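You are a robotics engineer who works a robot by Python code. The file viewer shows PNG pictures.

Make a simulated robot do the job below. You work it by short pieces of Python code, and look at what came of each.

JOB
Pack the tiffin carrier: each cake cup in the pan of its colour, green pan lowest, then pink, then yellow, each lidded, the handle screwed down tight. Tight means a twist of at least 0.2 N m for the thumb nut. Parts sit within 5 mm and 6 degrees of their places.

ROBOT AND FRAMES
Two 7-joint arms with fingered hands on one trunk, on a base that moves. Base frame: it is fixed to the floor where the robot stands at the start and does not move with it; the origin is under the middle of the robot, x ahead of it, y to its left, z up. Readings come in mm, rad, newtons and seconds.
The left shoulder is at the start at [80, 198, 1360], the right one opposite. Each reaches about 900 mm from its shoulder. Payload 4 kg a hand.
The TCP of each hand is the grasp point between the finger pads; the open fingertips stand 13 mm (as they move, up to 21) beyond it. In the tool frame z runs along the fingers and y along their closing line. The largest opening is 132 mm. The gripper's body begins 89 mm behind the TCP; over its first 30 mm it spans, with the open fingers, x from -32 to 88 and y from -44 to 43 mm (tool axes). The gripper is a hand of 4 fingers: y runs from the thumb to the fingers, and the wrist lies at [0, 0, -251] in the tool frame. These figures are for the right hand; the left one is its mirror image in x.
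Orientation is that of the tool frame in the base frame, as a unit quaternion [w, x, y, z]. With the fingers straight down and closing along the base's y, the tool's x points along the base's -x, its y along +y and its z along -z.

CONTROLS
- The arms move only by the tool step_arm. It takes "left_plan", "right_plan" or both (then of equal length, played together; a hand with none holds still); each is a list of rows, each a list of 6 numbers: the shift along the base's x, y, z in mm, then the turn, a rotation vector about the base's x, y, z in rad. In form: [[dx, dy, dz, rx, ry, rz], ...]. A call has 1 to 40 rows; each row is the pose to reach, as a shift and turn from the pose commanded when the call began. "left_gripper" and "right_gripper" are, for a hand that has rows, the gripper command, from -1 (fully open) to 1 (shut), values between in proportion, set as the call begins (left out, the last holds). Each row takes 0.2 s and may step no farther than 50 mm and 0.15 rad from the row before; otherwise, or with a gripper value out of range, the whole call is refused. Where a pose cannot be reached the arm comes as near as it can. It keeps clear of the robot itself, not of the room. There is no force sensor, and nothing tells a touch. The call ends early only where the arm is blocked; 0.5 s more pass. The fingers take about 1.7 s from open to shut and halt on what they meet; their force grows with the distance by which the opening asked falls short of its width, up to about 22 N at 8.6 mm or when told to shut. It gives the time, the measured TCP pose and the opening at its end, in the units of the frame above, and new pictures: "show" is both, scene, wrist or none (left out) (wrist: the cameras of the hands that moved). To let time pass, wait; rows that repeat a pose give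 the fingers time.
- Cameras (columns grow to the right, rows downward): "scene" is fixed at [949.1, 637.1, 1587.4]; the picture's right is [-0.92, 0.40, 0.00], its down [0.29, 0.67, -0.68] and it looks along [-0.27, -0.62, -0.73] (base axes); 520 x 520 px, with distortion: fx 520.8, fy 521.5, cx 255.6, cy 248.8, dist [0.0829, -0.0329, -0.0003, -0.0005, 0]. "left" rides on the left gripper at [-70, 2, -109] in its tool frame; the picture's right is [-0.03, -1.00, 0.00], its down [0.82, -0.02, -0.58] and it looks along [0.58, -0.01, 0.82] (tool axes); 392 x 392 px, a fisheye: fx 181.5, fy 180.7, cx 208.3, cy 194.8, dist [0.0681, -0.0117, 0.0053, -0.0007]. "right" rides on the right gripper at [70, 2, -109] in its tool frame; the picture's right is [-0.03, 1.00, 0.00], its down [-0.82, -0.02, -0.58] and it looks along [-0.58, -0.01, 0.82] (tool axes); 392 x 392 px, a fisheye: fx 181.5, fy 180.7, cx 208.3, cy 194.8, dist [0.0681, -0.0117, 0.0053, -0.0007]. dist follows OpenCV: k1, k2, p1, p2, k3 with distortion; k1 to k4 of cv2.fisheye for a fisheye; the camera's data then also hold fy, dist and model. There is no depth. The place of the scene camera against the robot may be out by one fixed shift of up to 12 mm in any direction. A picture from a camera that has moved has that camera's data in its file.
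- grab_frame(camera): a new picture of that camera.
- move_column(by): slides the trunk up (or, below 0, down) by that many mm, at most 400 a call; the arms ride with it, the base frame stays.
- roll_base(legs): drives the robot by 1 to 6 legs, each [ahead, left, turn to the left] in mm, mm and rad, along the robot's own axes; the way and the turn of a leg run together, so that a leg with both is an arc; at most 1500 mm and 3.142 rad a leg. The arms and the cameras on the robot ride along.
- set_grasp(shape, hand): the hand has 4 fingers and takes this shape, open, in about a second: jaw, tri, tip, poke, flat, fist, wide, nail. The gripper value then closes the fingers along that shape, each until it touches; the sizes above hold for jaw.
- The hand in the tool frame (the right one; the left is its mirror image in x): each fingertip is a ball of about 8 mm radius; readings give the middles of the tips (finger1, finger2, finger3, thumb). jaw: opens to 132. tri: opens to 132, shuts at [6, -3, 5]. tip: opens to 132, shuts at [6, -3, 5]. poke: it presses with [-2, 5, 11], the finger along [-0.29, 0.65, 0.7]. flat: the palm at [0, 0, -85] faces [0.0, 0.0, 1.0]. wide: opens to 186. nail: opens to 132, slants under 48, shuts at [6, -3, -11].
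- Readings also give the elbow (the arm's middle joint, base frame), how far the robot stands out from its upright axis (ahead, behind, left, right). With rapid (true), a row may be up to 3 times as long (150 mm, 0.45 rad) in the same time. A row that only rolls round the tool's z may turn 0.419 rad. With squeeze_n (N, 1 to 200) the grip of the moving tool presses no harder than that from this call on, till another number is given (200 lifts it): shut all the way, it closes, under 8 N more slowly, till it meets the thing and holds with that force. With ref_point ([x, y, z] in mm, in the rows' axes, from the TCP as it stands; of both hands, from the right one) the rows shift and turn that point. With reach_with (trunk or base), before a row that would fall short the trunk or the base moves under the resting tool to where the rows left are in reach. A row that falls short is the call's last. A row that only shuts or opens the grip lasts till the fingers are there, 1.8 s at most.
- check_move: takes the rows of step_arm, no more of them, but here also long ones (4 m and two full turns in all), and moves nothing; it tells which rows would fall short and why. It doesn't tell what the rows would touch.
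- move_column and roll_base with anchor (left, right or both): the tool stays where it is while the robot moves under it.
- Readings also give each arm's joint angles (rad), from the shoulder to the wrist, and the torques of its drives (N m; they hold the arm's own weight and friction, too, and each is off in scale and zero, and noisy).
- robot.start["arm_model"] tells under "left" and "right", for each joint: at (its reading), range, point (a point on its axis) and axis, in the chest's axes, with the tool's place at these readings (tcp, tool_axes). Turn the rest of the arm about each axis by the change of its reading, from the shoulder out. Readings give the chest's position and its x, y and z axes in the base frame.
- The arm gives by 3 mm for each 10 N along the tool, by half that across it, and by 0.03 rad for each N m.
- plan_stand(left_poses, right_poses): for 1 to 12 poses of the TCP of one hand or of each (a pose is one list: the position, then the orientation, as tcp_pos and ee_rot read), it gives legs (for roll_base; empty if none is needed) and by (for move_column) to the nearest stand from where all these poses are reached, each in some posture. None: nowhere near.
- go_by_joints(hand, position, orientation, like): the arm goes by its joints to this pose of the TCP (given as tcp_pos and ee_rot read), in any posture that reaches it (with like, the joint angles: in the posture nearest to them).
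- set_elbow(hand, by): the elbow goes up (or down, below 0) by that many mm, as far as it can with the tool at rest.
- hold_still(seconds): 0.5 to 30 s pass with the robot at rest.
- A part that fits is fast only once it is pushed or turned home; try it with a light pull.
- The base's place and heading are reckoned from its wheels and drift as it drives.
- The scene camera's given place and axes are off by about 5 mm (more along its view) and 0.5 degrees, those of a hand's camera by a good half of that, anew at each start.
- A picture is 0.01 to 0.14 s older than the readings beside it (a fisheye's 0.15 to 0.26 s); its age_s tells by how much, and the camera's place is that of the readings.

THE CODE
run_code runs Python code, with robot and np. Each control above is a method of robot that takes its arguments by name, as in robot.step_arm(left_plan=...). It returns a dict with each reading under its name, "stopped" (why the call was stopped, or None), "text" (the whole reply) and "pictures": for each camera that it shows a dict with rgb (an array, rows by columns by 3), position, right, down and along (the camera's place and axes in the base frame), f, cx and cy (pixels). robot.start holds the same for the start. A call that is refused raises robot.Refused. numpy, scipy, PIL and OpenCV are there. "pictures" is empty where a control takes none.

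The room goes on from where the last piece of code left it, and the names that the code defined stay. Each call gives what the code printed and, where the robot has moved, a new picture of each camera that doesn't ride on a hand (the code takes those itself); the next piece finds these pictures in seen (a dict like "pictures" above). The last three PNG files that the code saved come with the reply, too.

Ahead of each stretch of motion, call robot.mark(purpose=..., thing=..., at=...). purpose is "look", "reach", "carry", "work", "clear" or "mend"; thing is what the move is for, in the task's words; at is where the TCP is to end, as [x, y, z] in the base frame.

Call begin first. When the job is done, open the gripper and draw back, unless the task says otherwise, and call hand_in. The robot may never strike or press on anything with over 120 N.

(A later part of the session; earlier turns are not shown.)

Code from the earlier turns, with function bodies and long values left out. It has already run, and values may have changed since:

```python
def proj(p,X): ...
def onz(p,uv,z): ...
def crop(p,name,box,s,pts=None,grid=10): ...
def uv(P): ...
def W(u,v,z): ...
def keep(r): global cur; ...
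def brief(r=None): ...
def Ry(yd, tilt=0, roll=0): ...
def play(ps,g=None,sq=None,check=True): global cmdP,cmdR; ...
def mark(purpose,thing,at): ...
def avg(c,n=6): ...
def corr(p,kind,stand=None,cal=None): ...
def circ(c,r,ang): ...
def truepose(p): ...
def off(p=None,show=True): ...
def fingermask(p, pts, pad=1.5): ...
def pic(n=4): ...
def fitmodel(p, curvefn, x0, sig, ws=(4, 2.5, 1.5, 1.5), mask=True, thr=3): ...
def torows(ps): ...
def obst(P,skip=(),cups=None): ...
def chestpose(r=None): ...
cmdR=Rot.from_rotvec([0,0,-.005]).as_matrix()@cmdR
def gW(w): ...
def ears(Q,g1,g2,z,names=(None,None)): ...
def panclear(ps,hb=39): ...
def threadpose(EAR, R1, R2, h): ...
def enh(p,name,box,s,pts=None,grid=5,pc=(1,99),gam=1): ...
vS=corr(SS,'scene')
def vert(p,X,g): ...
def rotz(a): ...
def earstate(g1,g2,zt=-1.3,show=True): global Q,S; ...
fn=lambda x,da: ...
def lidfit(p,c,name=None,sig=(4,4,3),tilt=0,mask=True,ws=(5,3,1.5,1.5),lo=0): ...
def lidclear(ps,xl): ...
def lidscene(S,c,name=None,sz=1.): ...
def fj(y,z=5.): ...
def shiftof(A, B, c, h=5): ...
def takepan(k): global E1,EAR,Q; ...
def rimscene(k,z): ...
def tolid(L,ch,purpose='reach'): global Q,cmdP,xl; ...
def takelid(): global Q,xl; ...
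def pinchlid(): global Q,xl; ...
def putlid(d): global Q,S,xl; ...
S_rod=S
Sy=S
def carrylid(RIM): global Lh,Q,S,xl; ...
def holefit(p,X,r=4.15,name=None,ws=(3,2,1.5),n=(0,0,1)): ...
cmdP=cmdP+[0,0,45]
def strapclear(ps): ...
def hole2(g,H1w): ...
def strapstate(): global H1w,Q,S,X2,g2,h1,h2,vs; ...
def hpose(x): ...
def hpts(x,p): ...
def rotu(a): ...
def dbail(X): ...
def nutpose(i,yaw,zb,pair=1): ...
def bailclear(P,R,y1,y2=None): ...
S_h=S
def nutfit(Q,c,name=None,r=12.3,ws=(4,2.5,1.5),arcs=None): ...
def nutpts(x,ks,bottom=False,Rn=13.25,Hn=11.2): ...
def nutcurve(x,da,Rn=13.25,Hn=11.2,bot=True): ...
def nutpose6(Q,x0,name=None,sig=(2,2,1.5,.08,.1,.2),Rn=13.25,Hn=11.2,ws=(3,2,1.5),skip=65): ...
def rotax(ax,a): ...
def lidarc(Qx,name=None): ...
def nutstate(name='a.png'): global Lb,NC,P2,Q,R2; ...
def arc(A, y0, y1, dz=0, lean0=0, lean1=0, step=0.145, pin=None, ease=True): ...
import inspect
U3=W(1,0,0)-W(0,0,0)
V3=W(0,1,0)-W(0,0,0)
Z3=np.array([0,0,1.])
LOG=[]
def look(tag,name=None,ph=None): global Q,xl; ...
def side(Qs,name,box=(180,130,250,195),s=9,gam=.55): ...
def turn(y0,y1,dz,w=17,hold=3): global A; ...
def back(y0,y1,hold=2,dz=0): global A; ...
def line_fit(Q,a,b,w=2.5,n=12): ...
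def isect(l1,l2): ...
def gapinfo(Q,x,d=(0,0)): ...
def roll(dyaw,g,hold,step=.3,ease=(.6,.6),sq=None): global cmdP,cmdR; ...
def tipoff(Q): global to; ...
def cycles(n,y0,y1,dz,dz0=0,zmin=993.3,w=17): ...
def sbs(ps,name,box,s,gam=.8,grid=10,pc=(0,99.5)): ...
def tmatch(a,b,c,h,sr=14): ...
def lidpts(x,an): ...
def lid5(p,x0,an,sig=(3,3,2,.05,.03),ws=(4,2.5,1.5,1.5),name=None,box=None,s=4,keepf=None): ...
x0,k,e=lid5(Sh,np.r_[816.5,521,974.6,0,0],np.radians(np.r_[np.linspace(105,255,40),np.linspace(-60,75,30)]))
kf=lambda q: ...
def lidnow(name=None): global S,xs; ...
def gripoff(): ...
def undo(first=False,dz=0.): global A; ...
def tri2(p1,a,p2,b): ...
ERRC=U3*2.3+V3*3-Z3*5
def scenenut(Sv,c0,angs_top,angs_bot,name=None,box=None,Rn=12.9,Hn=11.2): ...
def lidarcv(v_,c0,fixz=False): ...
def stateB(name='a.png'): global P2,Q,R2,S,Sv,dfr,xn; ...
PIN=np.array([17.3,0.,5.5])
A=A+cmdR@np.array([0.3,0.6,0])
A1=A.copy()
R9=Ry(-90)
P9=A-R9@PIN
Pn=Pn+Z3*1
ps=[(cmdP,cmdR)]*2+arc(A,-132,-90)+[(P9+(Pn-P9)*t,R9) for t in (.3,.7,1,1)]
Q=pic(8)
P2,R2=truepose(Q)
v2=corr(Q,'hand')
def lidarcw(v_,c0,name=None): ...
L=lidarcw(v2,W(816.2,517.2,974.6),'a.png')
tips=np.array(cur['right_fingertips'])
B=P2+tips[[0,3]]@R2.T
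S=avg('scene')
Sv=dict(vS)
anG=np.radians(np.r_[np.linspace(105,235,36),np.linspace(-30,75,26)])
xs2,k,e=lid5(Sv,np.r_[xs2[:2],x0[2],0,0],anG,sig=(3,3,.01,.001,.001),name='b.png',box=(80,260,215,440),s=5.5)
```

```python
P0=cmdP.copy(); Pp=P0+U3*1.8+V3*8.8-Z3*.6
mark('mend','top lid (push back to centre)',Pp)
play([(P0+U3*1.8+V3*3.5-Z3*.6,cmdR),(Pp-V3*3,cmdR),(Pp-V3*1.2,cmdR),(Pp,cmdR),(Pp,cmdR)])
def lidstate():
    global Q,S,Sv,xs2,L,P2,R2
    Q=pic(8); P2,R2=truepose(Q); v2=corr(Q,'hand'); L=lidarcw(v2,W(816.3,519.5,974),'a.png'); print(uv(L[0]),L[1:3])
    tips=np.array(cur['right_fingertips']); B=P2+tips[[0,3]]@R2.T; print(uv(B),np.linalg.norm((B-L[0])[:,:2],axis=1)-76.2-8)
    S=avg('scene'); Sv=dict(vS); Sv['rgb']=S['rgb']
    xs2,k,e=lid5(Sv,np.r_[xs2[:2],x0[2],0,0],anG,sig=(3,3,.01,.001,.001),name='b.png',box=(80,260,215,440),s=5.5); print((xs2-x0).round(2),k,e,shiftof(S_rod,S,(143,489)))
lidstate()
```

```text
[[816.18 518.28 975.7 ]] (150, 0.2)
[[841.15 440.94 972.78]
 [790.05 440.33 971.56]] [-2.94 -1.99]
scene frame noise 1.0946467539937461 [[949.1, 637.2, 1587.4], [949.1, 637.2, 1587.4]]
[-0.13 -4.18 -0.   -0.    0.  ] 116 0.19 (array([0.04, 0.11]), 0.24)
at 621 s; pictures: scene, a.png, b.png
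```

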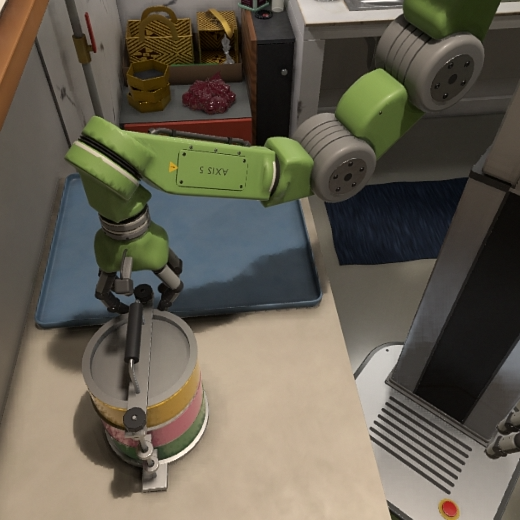

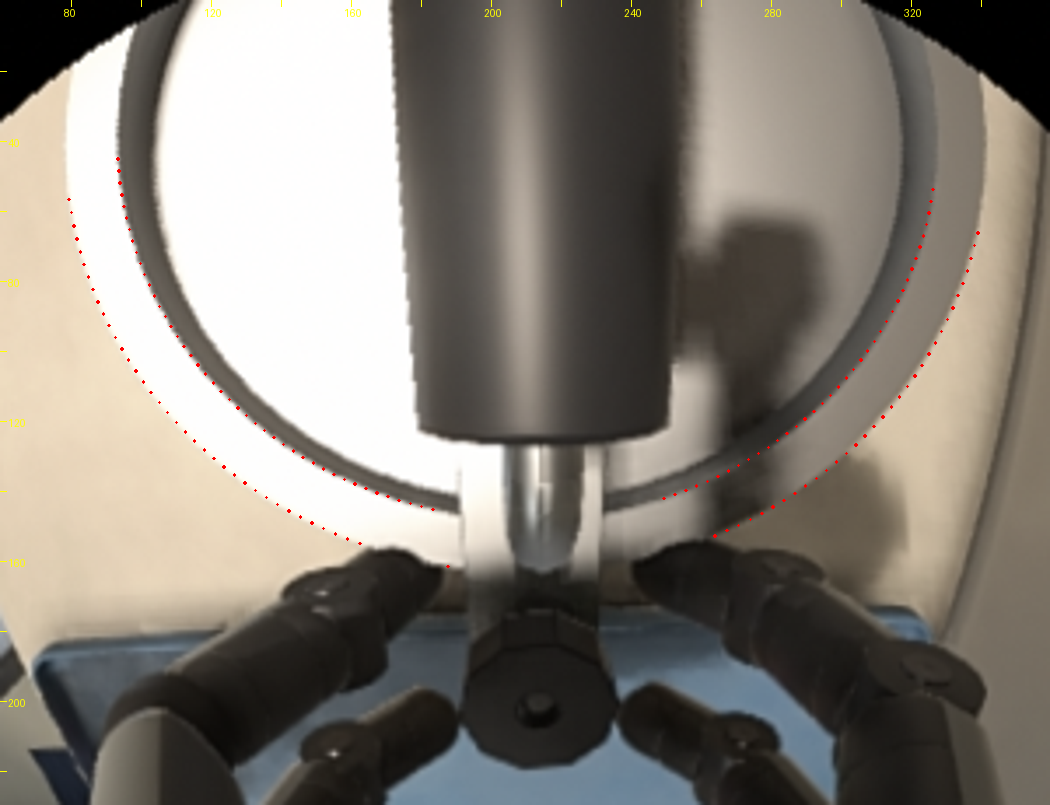

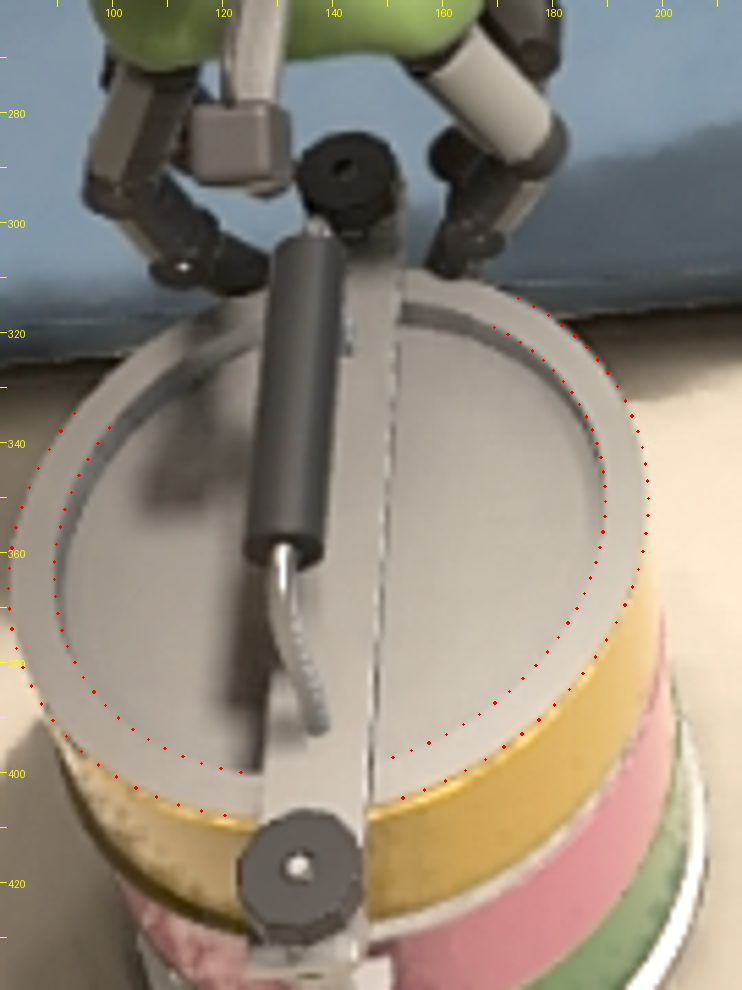

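```python
print(cur['right_fingertips'],cur['right_joint torques'])
enh(Q,'c.png',(150,135,280,190),9,None,5,(0,99),.5)
P0=cmdP.copy(); Pp=P0+V3*3+Z3*2
mark('mend','top lid (push back to centre)',Pp)
play([(P0+Z3*1.6+V3*.5,cmdR),(Pp-V3*1.2,cmdR),(Pp,cmdR),(Pp,cmdR)]); lidstate(); print(cur['right_fingertips'],cur['right_joint torques'])
```

```text
[[18.7, 25.6, 4.8], [-18.4, 25.1, 6.2], [-18.2, -25.5, 4.6], [17.9, -25.5, 5.9]] [-0.28, 12.14, 15.3, 7.03, 0.17, -0.06, -0.16]
[[816.53 517.01 975.49]] (155, 0.21)
[[842.36 441.41 975.16]
 [790.45 440.79 974.73]] [-4.32 -3.65]
scene frame noise 1.093377465173405 [[949.1, 637.2, 1587.4], [949.1, 637.2, 1587.4]]
[-0.23 -4.07  0.   -0.    0.  ] 119 0.19 (array([0.05, 0.12]), 0.24)
[[18.7, 25.6, 4.8], [-18.4, 25.1, 6.2], [-18.2, -25.5, 4.6], [17.9, -26.3, 5.0]] [-2.23, 12.94, 15.86, 7.3, 0.85, 0.38, -0.13]
at 622 s; pictures: scene, c.png, a.png, b.png
```

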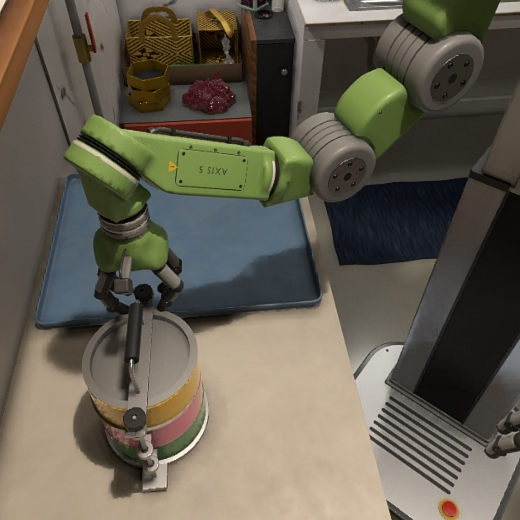

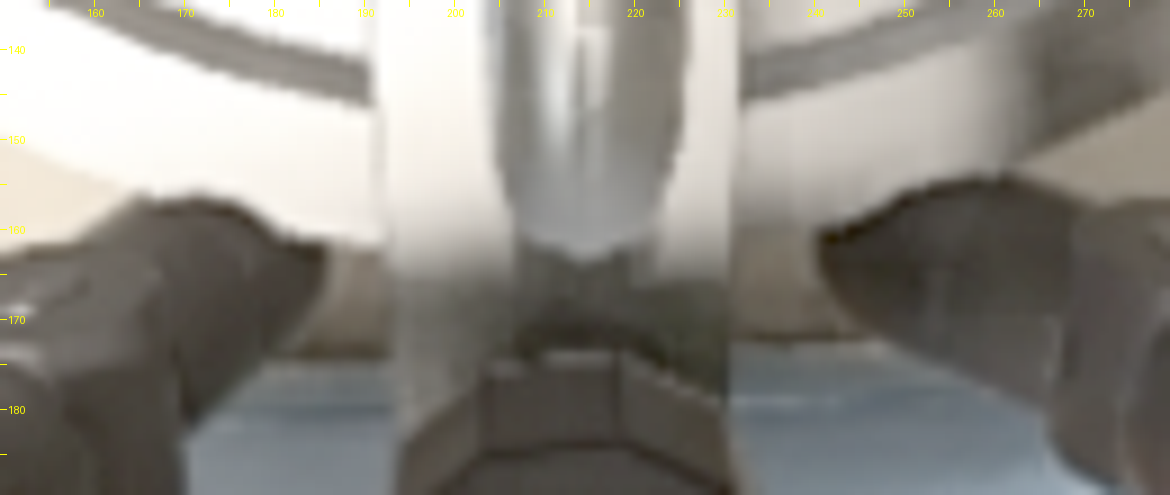

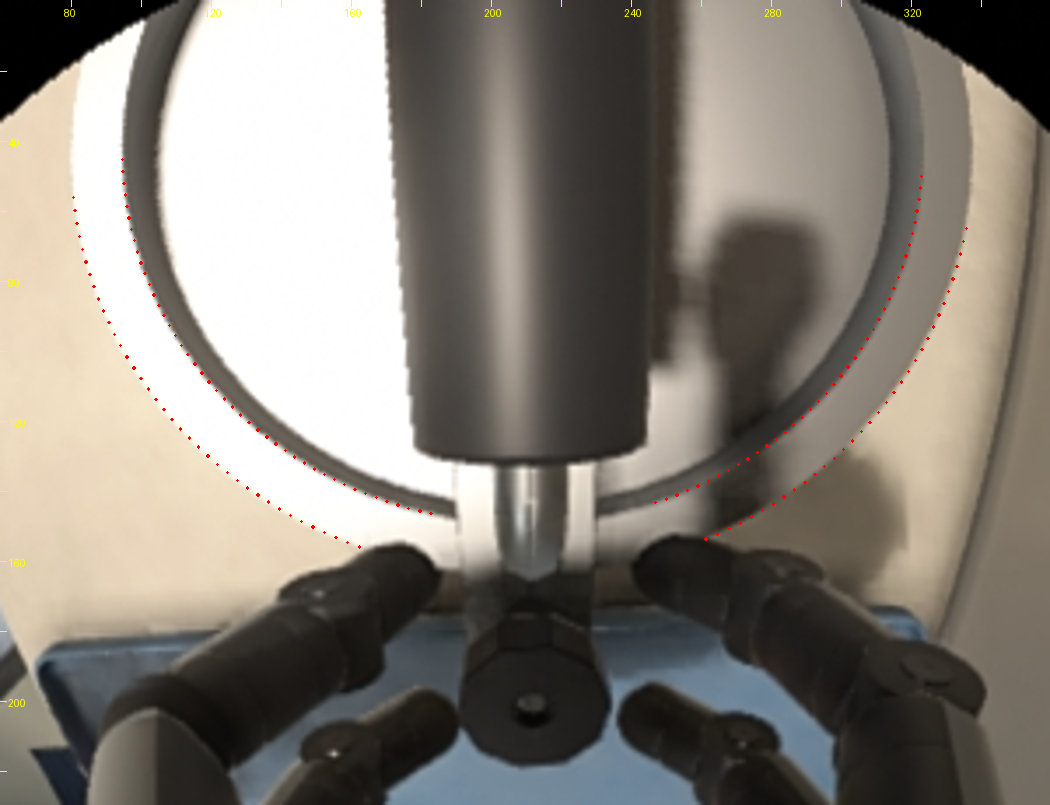

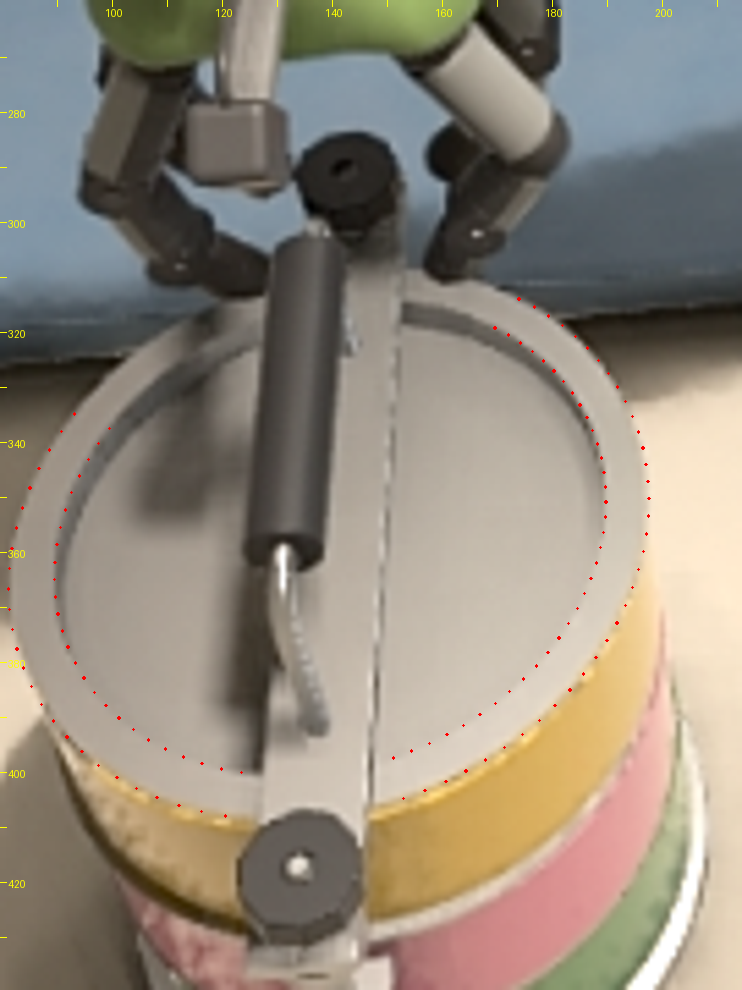

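```python
S=avg('scene'); Sv=dict(vS); Sv['rgb']=S['rgb']
sbs([S_h,S],'a.png',(140,370,200,430),13,grid=5,gam=1)
sbs([Sy,S],'b.png',(80,380,200,440),6.5,grid=5,gam=1)
xs,k,e=lid5(Sv,xs2,anG); print((xs-x0).round(3),np.degrees(xs[3:]),k,e)
from scipy.ndimage import map_coordinates
for a in (110,125,140,70):
    rr=np.arange(68,83,1.); pts=np.array([W(x0[0]+r*np.cos(np.radians(a)),x0[1]+r*np.sin(np.radians(a)),x0[2]) for r in rr]); q=proj(Sv,pts)
    for nm,im in (('before',S_h),('now',S)):
        I=im['rgb'].astype(float); print(a,nm,'R-B',(map_coordinates(I[:,:,0]-I[:,:,2],[q[:,1],q[:,0]],order=1)).round(0),'G',map_coordinates(I[:,:,1],[q[:,1],q[:,0]],order=1).round(0))
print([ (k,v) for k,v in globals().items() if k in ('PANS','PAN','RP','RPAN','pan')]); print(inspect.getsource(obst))
```

```text
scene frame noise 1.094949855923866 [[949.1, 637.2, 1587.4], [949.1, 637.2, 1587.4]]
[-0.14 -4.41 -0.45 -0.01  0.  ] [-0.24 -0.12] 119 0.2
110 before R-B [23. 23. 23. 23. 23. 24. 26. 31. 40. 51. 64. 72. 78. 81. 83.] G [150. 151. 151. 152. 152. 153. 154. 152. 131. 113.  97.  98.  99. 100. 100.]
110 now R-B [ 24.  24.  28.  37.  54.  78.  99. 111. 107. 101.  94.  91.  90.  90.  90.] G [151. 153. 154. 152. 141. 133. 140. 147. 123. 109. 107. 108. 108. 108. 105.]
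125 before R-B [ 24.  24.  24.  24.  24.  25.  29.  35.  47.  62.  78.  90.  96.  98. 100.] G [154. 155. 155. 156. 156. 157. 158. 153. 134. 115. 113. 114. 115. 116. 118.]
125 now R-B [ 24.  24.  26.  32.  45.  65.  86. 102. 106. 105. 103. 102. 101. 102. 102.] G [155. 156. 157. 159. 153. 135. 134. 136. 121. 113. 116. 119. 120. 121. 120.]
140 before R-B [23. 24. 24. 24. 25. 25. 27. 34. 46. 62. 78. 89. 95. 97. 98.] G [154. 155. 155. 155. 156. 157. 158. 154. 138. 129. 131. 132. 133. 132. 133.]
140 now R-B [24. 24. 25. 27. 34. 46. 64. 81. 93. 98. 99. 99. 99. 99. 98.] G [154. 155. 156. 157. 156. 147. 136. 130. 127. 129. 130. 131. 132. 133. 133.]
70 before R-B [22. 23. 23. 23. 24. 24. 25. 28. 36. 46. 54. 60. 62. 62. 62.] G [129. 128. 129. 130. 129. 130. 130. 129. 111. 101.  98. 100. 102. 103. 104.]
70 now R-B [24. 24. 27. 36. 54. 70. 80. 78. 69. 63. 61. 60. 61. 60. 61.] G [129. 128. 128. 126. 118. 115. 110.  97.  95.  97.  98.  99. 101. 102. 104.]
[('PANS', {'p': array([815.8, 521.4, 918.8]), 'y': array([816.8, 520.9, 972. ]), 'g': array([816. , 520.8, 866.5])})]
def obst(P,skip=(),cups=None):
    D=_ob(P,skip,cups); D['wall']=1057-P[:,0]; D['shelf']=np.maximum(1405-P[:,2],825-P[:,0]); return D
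at 622 s; pictures: a.png, b.png
```

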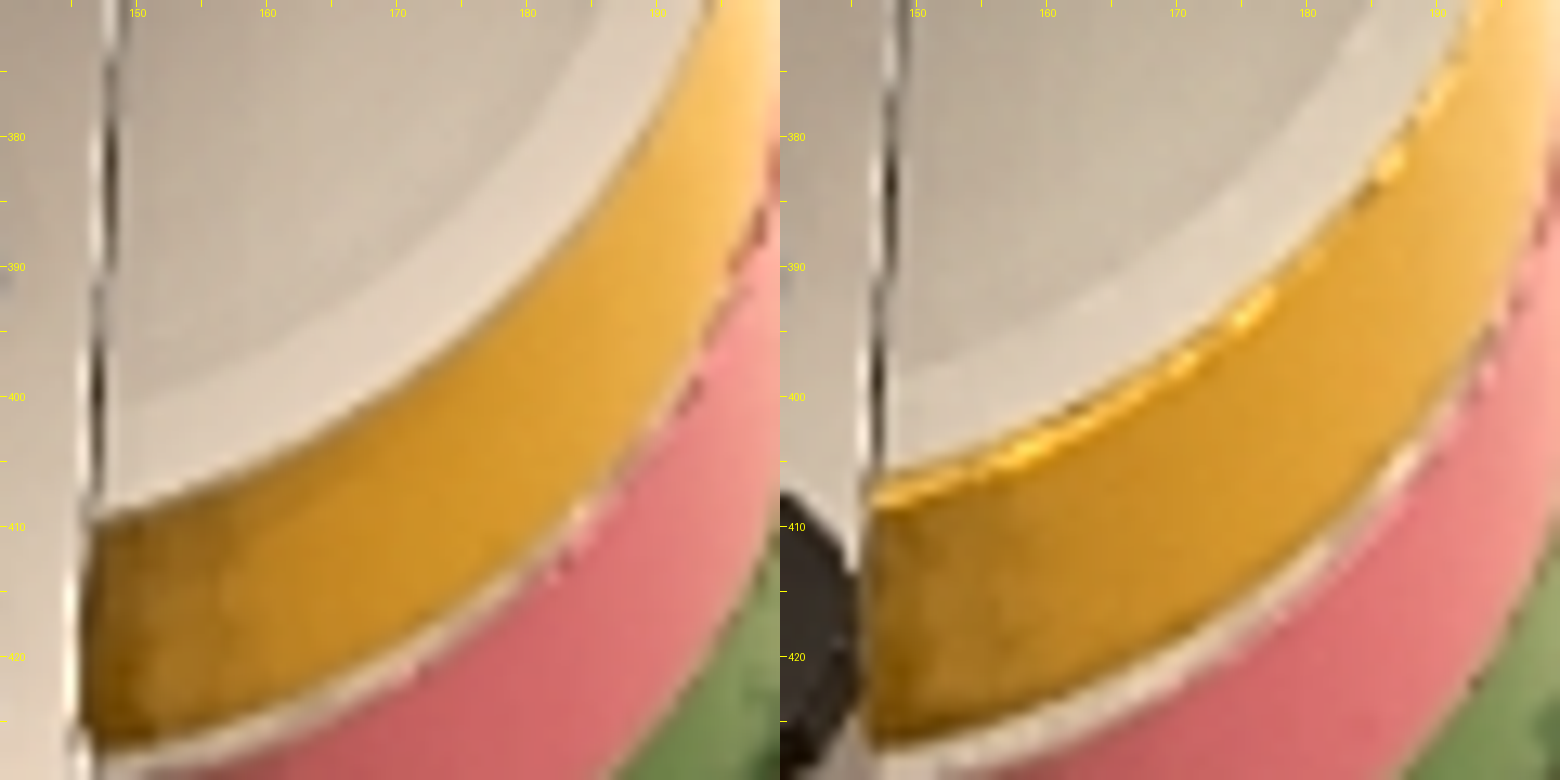

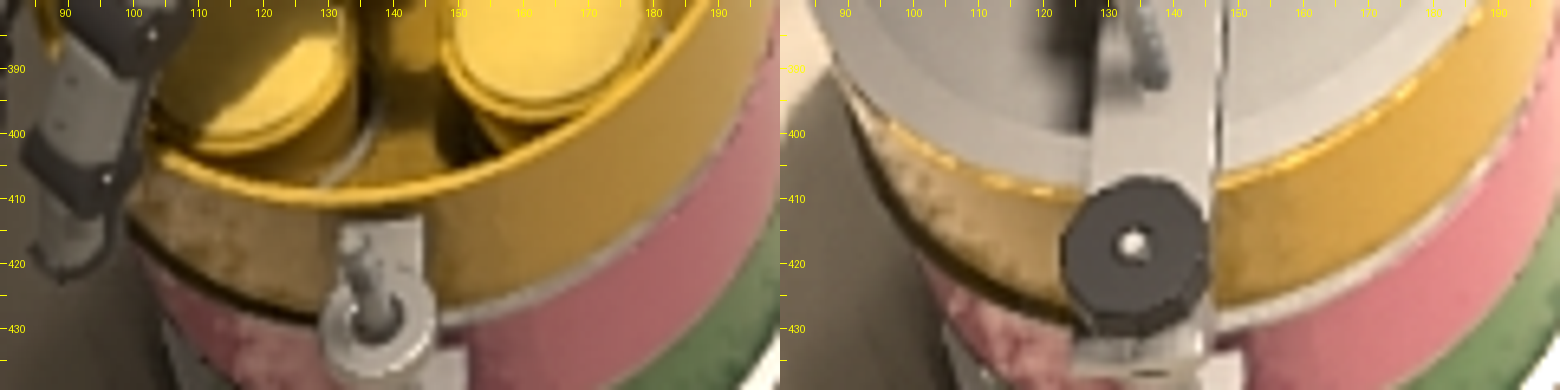

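```python
P0=cmdP.copy(); Pp=P0+V3*2.5
mark('mend','top lid (push back to centre)',Pp)
play([(P0+V3*1.2,cmdR),(Pp,cmdR),(Pp,cmdR)]); lidstate(); print(cur['right_fingertips'],cur['right_joint torques'])
print(scenenut(Sv,np.r_[816.3,614.6,996],np.linspace(-170,10,20),np.linspace(30,165,16)))
sbs([S_h,S],'c.png',(110,370,210,500),7,grid=10,gam=1)
```

```text
[[816.45 519.37 974.06]] (153, 0.2)
[[842.54 443.85 973.83]
 [791.44 443.83 973.22]] [-4.29 -4.62]
scene frame noise 1.0947454934129246 [[949.1, 637.2, 1587.4], [949.1, 637.2, 1587.4]]
[-0.06 -2.17 -0.   -0.    0.  ] 119 0.19 (array([0.06, 0.13]), 0.23)
[[18.7, 25.6, 4.8], [-18.4, 25.1, 6.2], [-18.2, -25.5, 4.6], [18.6, -25.5, 5.2]] [-3.37, 13.66, 16.09, 7.31, 1.25, 0.55, -0.07]
(array([133.57, 417.02]), array([816.6 , 614.32,  -0.01]), 35, 0.1)
at 623 s; pictures: scene, a.png, b.png, c.png
```

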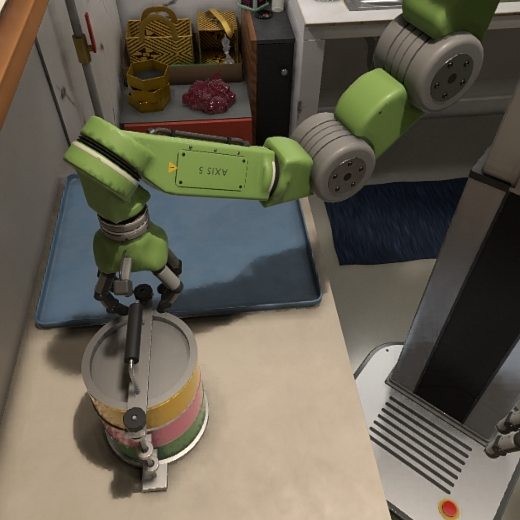

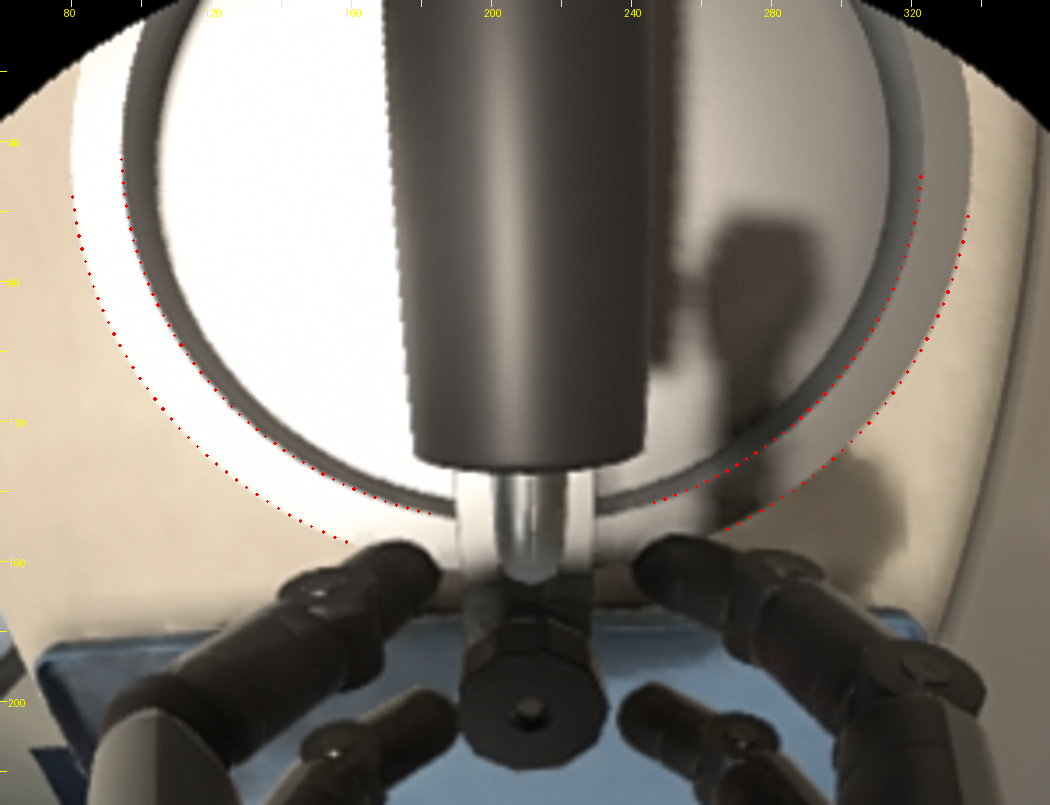

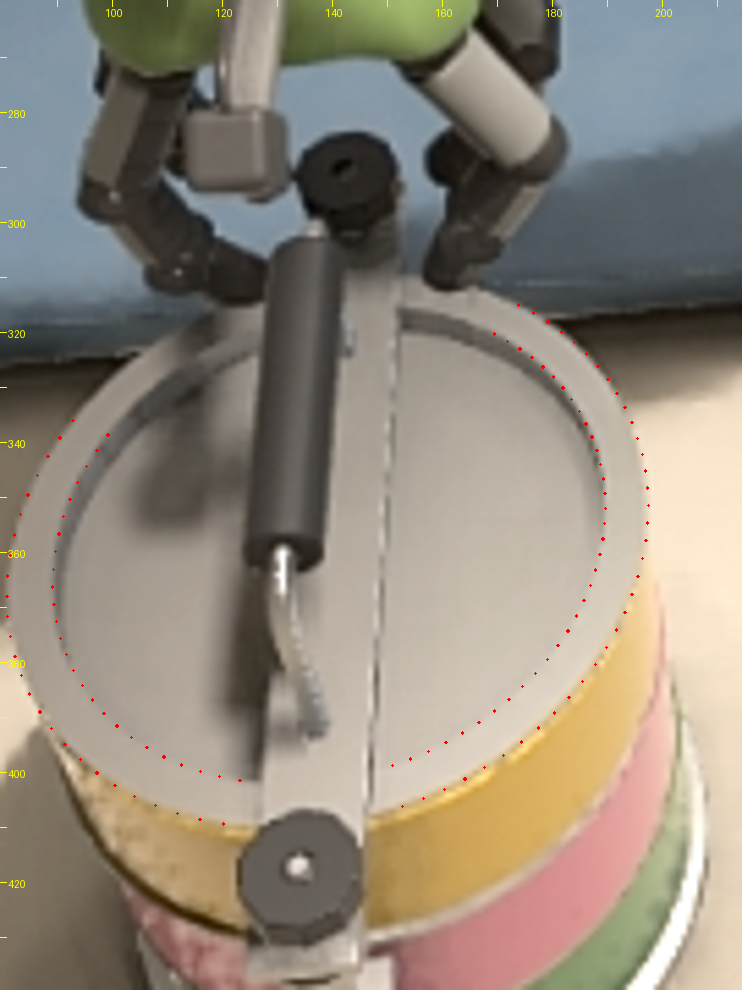

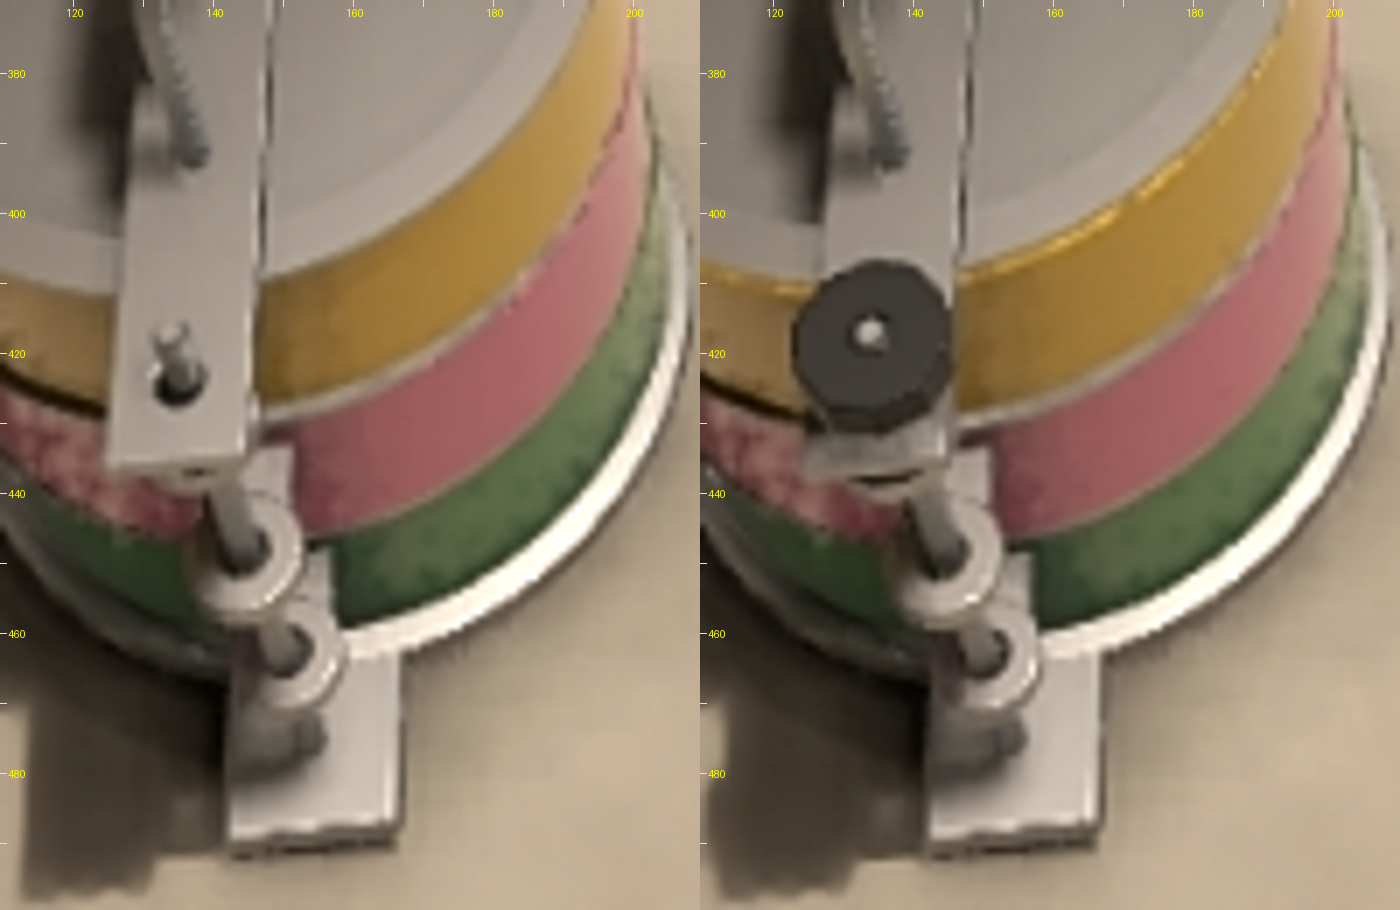

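```python
def ringfit(im,c,rs,angs,name=None,box=None,s=8):
    v_=dict(vS); v_['rgb']=im['rgb']; an=np.radians(angs)
    fn=lambda x,da: np.concatenate([W(x[0],x[1],c[2])+(r+x[2])*(np.outer(np.cos(an+da),U3)+np.outer(np.sin(an+da),V3)) for r in rs])
    x,k,e,cv=fitmodel(v_,fn,np.r_[c[:2],0],[4,4,c[3]],ws=(2,1.2,1.),mask=False,thr=2)
    if name: enh(v_,name,box,s,cv,10,(0,99.5),.9)
    return x.round(2),k,e
print('rods mid',uv(onz(vS,[[142.6,291.3],[133.65,416.85]],997)).mean(0))
print('lid before',ringfit(S_h,[816.5,521,974.6,.5],(76.2,65.7),np.r_[np.linspace(105,255,40),np.linspace(-60,75,30)]))
print('lid now',ringfit(S,[816.5,519,974.6,.5],(76.2,65.7),np.r_[np.linspace(105,235,40),np.linspace(-30,75,30)]))
print('pan rim then',ringfit(Sy,[816.5,521,972,1.],(75,72),np.r_[np.linspace(60,255,50)],'a.png',(80,290,215,440),6))
print('pan rim now (outer)',ringfit(S,[816.5,521.5,972,.01],(75,),np.r_[np.linspace(45,75,10),np.linspace(105,135,10)],'b.png',(80,370,215,440),8))
for c in ((165,420),(180,410),(110,425)): print(c,shiftof(Sy,S,c) if False else tmatch(Sy,S,c,6,4),tmatch(S_h,S,c,6,4))
```

```text
rods mid [816.3  521.12 997.  ]
lid before (array([818.16, 521.08,  -0.37]), 138, 0.2)
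lid now (array([818.05, 518.86,  -0.33]), 133, 0.18)
pan rim then (array([817.31, 520.29,  -0.53]), 85, 0.1)
pan rim now (outer) (array([815.45, 520.22,   0.  ]), 16, 0.22)
(165, 420) (array([-3.75,  2.5 ]), 0.93) (array([-0.25,  1.  ]), 0.97)
(180, 410) (array([0.  , 1.25]), 0.76) (array([0.  , 0.75]), 0.9)
(110, 425) (array([0.  , 1.25]), 0.9) (array([0., 1.]), 0.93)
at 623 s; pictures: a.png, b.png
```

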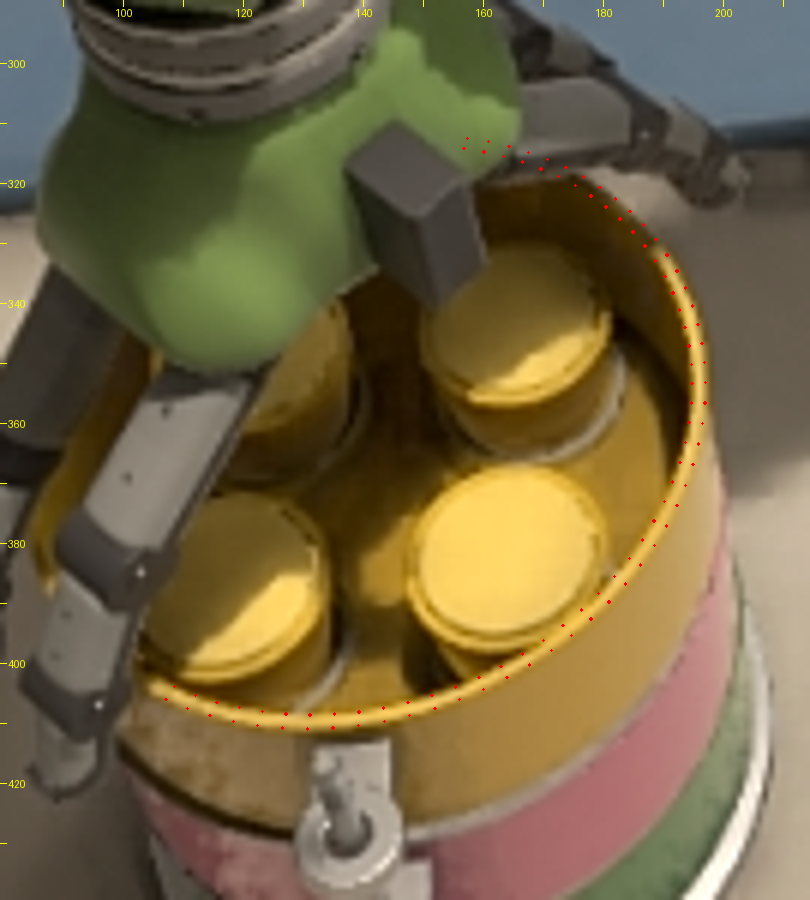

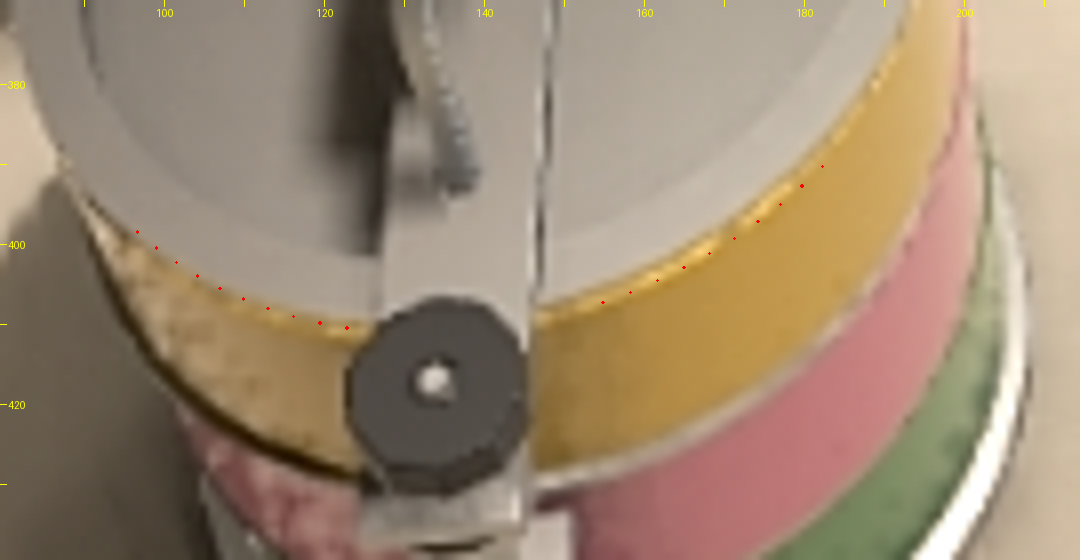

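```python
A=A1-Z3*.5; P9=A-R9@PIN
ps=[(cmdP-V3*7,R9),(P9-Z3*12+V3*4,R9),(P9-Z3*3,R9)]+arc(A,-90,-30,ease=False)+[arc(A,-90,-30)[-1]]
mark('work','second thumb nut (swing back for the next turn)',ps[-1][0])
play(ps,gW(34)); xl=np.r_[18.5,0,-3,0,0,0]; look('B open'); print(tipoff(Q))
def turn(y0,y1,dz,w=17,hold=3):
    global A
    ps=[(cmdP,cmdR)]*hold+arc(A,y0,y1,dz=dz); mark('work',NAME+' (screw down)',ps[-1][0])
    play(ps,gW(w)); A=A+Z3*dz
def back(y0,y1,hold=2,dz=0):
    global A
    ps=[(cmdP,cmdR)]*hold+arc(A,y0,y1,dz=dz); mark('work',NAME+' (swing back for the next turn)',ps[-1][0])
    play(ps,gW(34)); A=A+Z3*dz
NAME='second thumb nut'
def lidwatch():
    global S,Sv,xs
    import io,contextlib
    with contextlib.redirect_stdout(io.StringIO()): S=avg('scene')
    Sv=dict(vS); Sv['rgb']=S['rgb']; xs,k,e=lid5(Sv,np.r_[xs2[:2],x0[2],0,0],anG,sig=(3,3,.3,.05,.03)); return (xs-x0)[:3].round(1),np.degrees(xs[3:]).round(1)
def cyclesB(n,dz=-.25,zmin=993.5,w=17,first=False):
    for i in range(n):
        if not(first and i==0): back(-132,-30,dz=max(dz,min(zmin-A[2],0))); look('B open')
        p0=np.degrees(xl[5]); a=tipoff(Q)
        turn(-30,-132,0,w); look('B shut'); print('    tip',a,tipoff(Q),'lag',round((p0-np.degrees(xl[5])+10)%36-10,1),lidwatch())
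        if cur['right_joint torques'][6]>0.02: print('torque'); break
cyclesB(4,first=True)
sbs([l[1] for l in LOG if l[0]=='B open'][-3:],'a.png',(180,130,250,195),7,.55,5); sbs([l[1] for l in LOG if l[0]=='B shut'][-3:],'b.png',(180,130,250,195),7,.55,5)
```

```text
B open t 625.2 nut [17.6  0.  -1.9] ph 0.8 39 0.19 top [814.5 426.3 999.7] tcp z 997.8 tips [17.4, 24.8, 4.9] [18.7, -25.1, 5.2] j7 -0.12
(array([ 1.08, -0.12]), 2.14, 24, 0.05)
B shut t 629.5 nut [18.9  0.7 -3.5] ph 31.7 38 0.11 top [815.9 429.6 999.9] tcp z 996.3 tips [17.5, 19.5, 6.8] [17.9, -18.2, 4.9] j7 -0.21
    tip (array([ 1.09, -0.12]), 2.14, 24, 0.05) (array([ 0.84, -0.25]), 1.84, 24, 0.16) lag 5.0 (array([-0. , -1.2, -0. ]), array([-0.2,  0.2]))
B open t 633.9 nut [16.9 -0.1 -1.7] ph 25.8 37 0.15 top [814.8 427.2 998.8] tcp z 997.2 tips [18.1, 24.8, 5.5] [17.6, -24.7, 4.6] j7 -0.12
B shut t 639.0 nut [18.9  1.  -4.3] ph 14.4 35 0.17 top [ 816.3  429.1 1000.6] tcp z 996.3 tips [18.5, 19.3, 5.1] [17.9, -16.9, 5.9] j7 -0.1
    tip (array([ 0.9 , -0.39]), 2.16, 24, 0.1) (array([ 1.03, -0.5 ]), 2.35, 18, 0.12) lag 11.4 (array([-0.1, -1.2, -0. ]), array([-0.1,  0.1]))
B open t 643.5 nut [17.8 -0.1 -4.1] ph 25.1 33 0.18 top [ 813.7  428.3 1002.1] tcp z 998.0 tips [17.5, 25.4, 5.1] [17.7, -25.8, 4.9] j7 -0.17
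B shut t 647.9 nut [18.9 -0.3 -3.8] ph 31.5 39 0.12 top [ 815.7  429.2 1000.2] tcp z 996.4 tips [18.1, 17.8, 4.8] [18.1, -18.6, 4.4] j7 -0.13
    tip (array([ 0.96, -0.03]), 2.12, 24, 0.09) (array([ 0.51, -0.41]), 2.12, 22, 0.11) lag -6.4 (array([-0.1, -1.2, -0. ]), array([-0.1,  0.1]))
B open t 652.5 nut [18.4  0.3 -3.7] ph 22.2 30 0.24 top [ 815.6  427.8 1001.4] tcp z 997.6 tips [18.0, 24.8, 6.9] [17.9, -24.6, 5.1] j7 -0.17
B shut t 656.9 nut [19.2  0.  -4.8] ph 20.0 34 0.1 top [ 817.2  428.4 1000.5] tcp z 995.8 tips [17.6, 17.4, 4.5] [18.4, -18.6, 5.0] j7 -0.13
    tip (array([ 0.74, -0.24]), 2.14, 24, 0.1) (array([ 0.43, -0.12]), 2.01, 24, 0.1) lag 2.2 (array([-0.1, -1.2, -0. ]), array([-0.1,  0.1]))
at 657 s; pictures: scene, a.png, b.png
```

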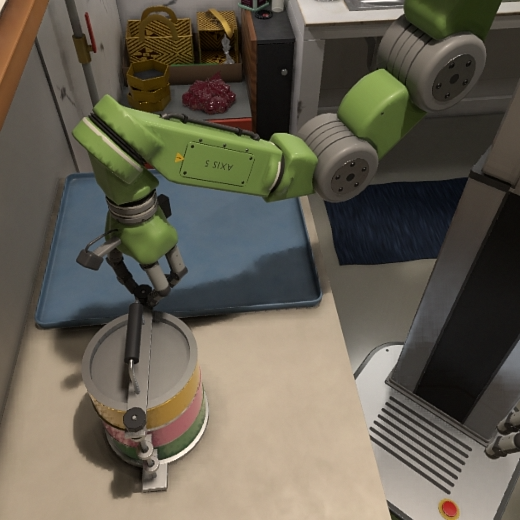

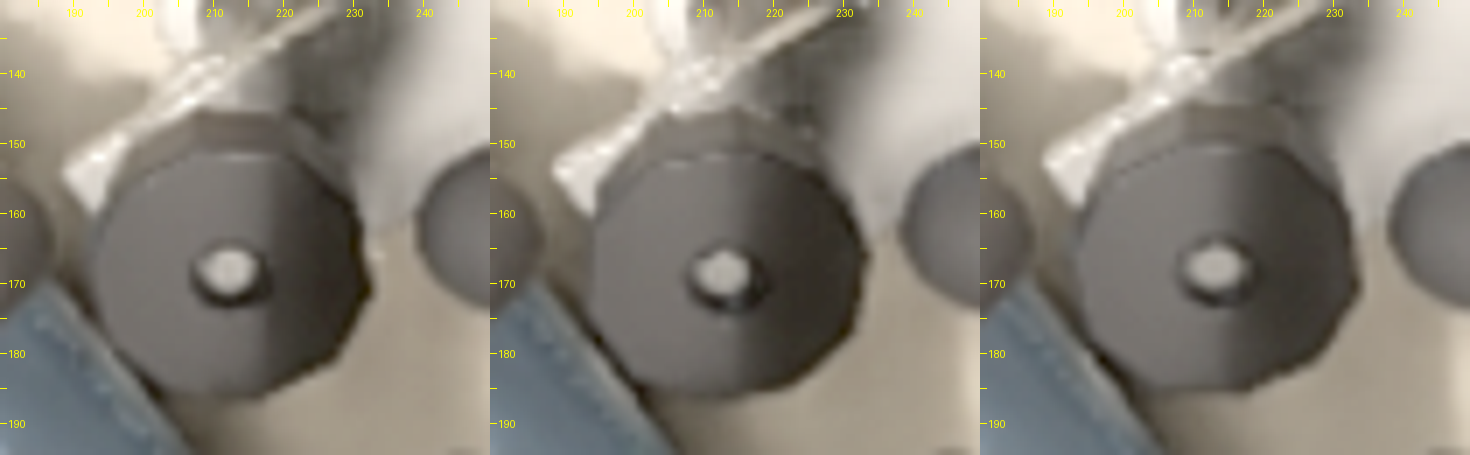

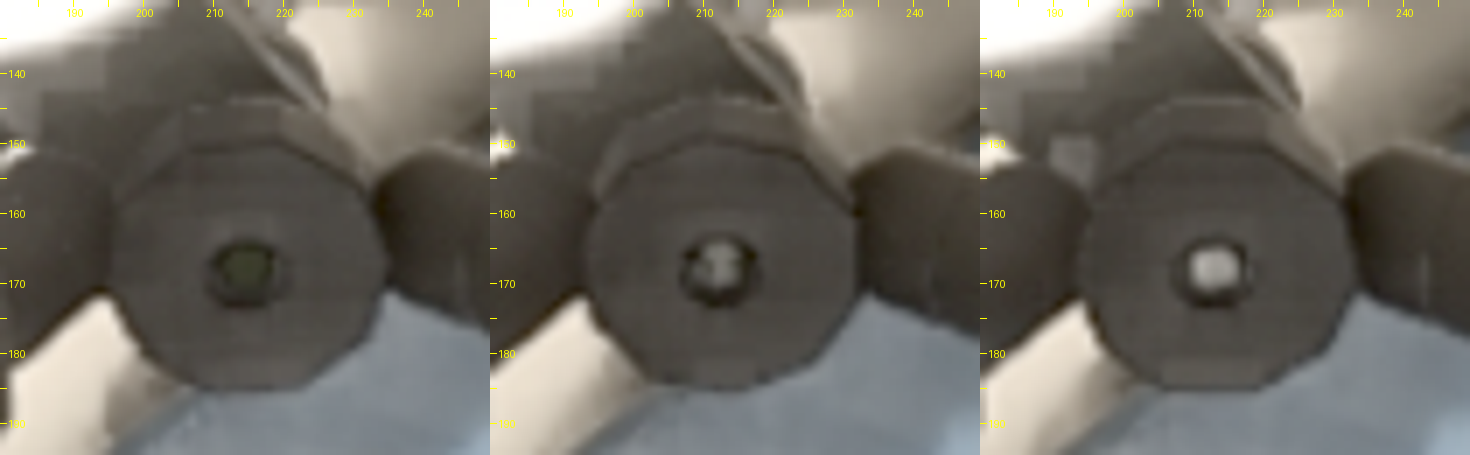

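```python
cyclesB(6)
sbs([l[1] for l in LOG if l[0]=='B open'][-3:],'a.png',(180,130,250,195),7,.55,5); sbs([l[1] for l in LOG if l[0]=='B shut'][-3:],'b.png',(180,130,250,195),7,.55,5)
```

```text
B open t 661.3 nut [18.1 -0.  -3.3] ph 14.6 44 0.25 top [814.4 427.2 998.8] tcp z 995.5 tips [18.1, 24.9, 5.4] [17.9, -25.0, 5.8] j7 -0.09
B shut t 665.8 nut [18.2  0.1 -4. ] ph 32.9 44 0.19 top [ 816.1  428.2 1000.2] tcp z 996.2 tips [16.9, 18.9, 5.7] [17.9, -19.3, 5.0] j7 -0.2
    tip (array([ 0.54, -0.39]), 2.18, 24, 0.1) (array([ 0.33, -0.08]), 2.09, 24, 0.09) lag 17.7 (array([-0. , -1.1, -0. ]), array([-0. ,  0.2]))
B open t 670.3 nut [18.2  0.6 -3.1] ph 25.1 41 0.28 top [ 814.9  427.8 1001. ] tcp z 997.9 tips [18.1, 24.9, 5.1] [18.5, -24.3, 5.4] j7 -0.18
B shut t 674.8 nut [19.1 -0.  -4.2] ph 22.3 31 0.23 top [ 815.6  429.4 1001. ] tcp z 996.8 tips [18.2, 18.4, 5.0] [18.1, -18.0, 4.7] j7 -0.17
    tip (array([ 0.46, -0.05]), 2.12, 24, 0.1) (array([0.37, 0.01]), 2.08, 24, 0.1) lag 2.8 (array([ 0. , -1.1, -0. ]), array([-0.1,  0.1]))
B open t 679.2 nut [18.6  1.6 -3.6] ph 10.3 33 0.19 top [814.6 429.  998.7] tcp z 995.0 tips [18.3, 24.7, 5.0] [18.5, -25.0, 5.2] j7 -0.11
B shut t 683.7 nut [19.3  0.5 -4. ] ph 32.7 43 0.15 top [815.4 428.3 999.3] tcp z 995.4 tips [18.3, 19.2, 4.9] [18.2, -17.7, 4.8] j7 -0.2
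    tip (array([ 0.21, -0.36]), 2.15, 24, 0.07) (array([0.09, 0.15]), 2.14, 24, 0.1) lag 13.6 (array([ 0.1, -1.1, -0. ]), array([-0. ,  0.1]))
B open t 688.4 nut [18.3  0.9 -3.3] ph 19.6 30 0.19 top [814.3 428.2 999.5] tcp z 996.1 tips [17.9, 25.4, 5.6] [17.6, -24.8, 6.1] j7 -0.11
B shut t 692.7 nut [19.1  0.3 -4.6] ph 20.1 37 0.14 top [815.6 428.4 999.9] tcp z 995.3 tips [18.2, 19.2, 5.9] [18.0, -18.8, 6.3] j7 -0.19
    tip (array([ 0.22, -0.22]), 2.21, 24, 0.13) (array([-0.03, -0.02]), 2.18, 24, 0.02) lag -0.6 (array([ 0.3, -0.9, -0. ]), array([0. , 0.1]))
B open t 698.2 nut [18.   1.9 -3.1] ph 10.5 38 0.19 top [813.8 427.6 998.2] tcp z 995.2 tips [17.8, 25.5, 6.4] [18.7, -25.2, 6.3] j7 -0.12
B shut t 702.7 nut [18.8  0.6 -1.8] ph 35.1 35 0.19 top [815.7 426.6 997.1] tcp z 995.3 tips [18.3, 18.9, 6.1] [19.9, -18.3, 6.1] j7 -0.16
    tip (array([-0.  , -0.27]), 2.15, 24, 0.05) (array([ 0.26, -0.26]), 2.15, 24, 0.1) lag 11.4 (array([ 0.5, -1.1,  0. ]), array([ 0. , -0.1]))
B open t 707.2 nut [17.7  0.4 -2.3] ph 27.2 41 0.19 top [814.1 428.2 998.2] tcp z 995.8 tips [18.3, 25.3, 5.4] [18.2, -24.7, 6.3] j7 -0.1
B shut t 711.5 nut [19.8  0.7 -4.2] ph 18.4 33 0.2 top [815.3 428.8 999.4] tcp z 995.2 tips [18.3, 19.0, 4.4] [17.9, -17.6, 6.0] j7 -0.16
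    tip (array([ 0.02, -0.  ]), 2.15, 24, 0.1) (array([-0.29, -0.07]), 2.12, 24, 0.08) lag 8.9 (array([ 0.9, -1.3, -0. ]), array([0. , 0.1]))
at 712 s; pictures: scene, a.png, b.png
```

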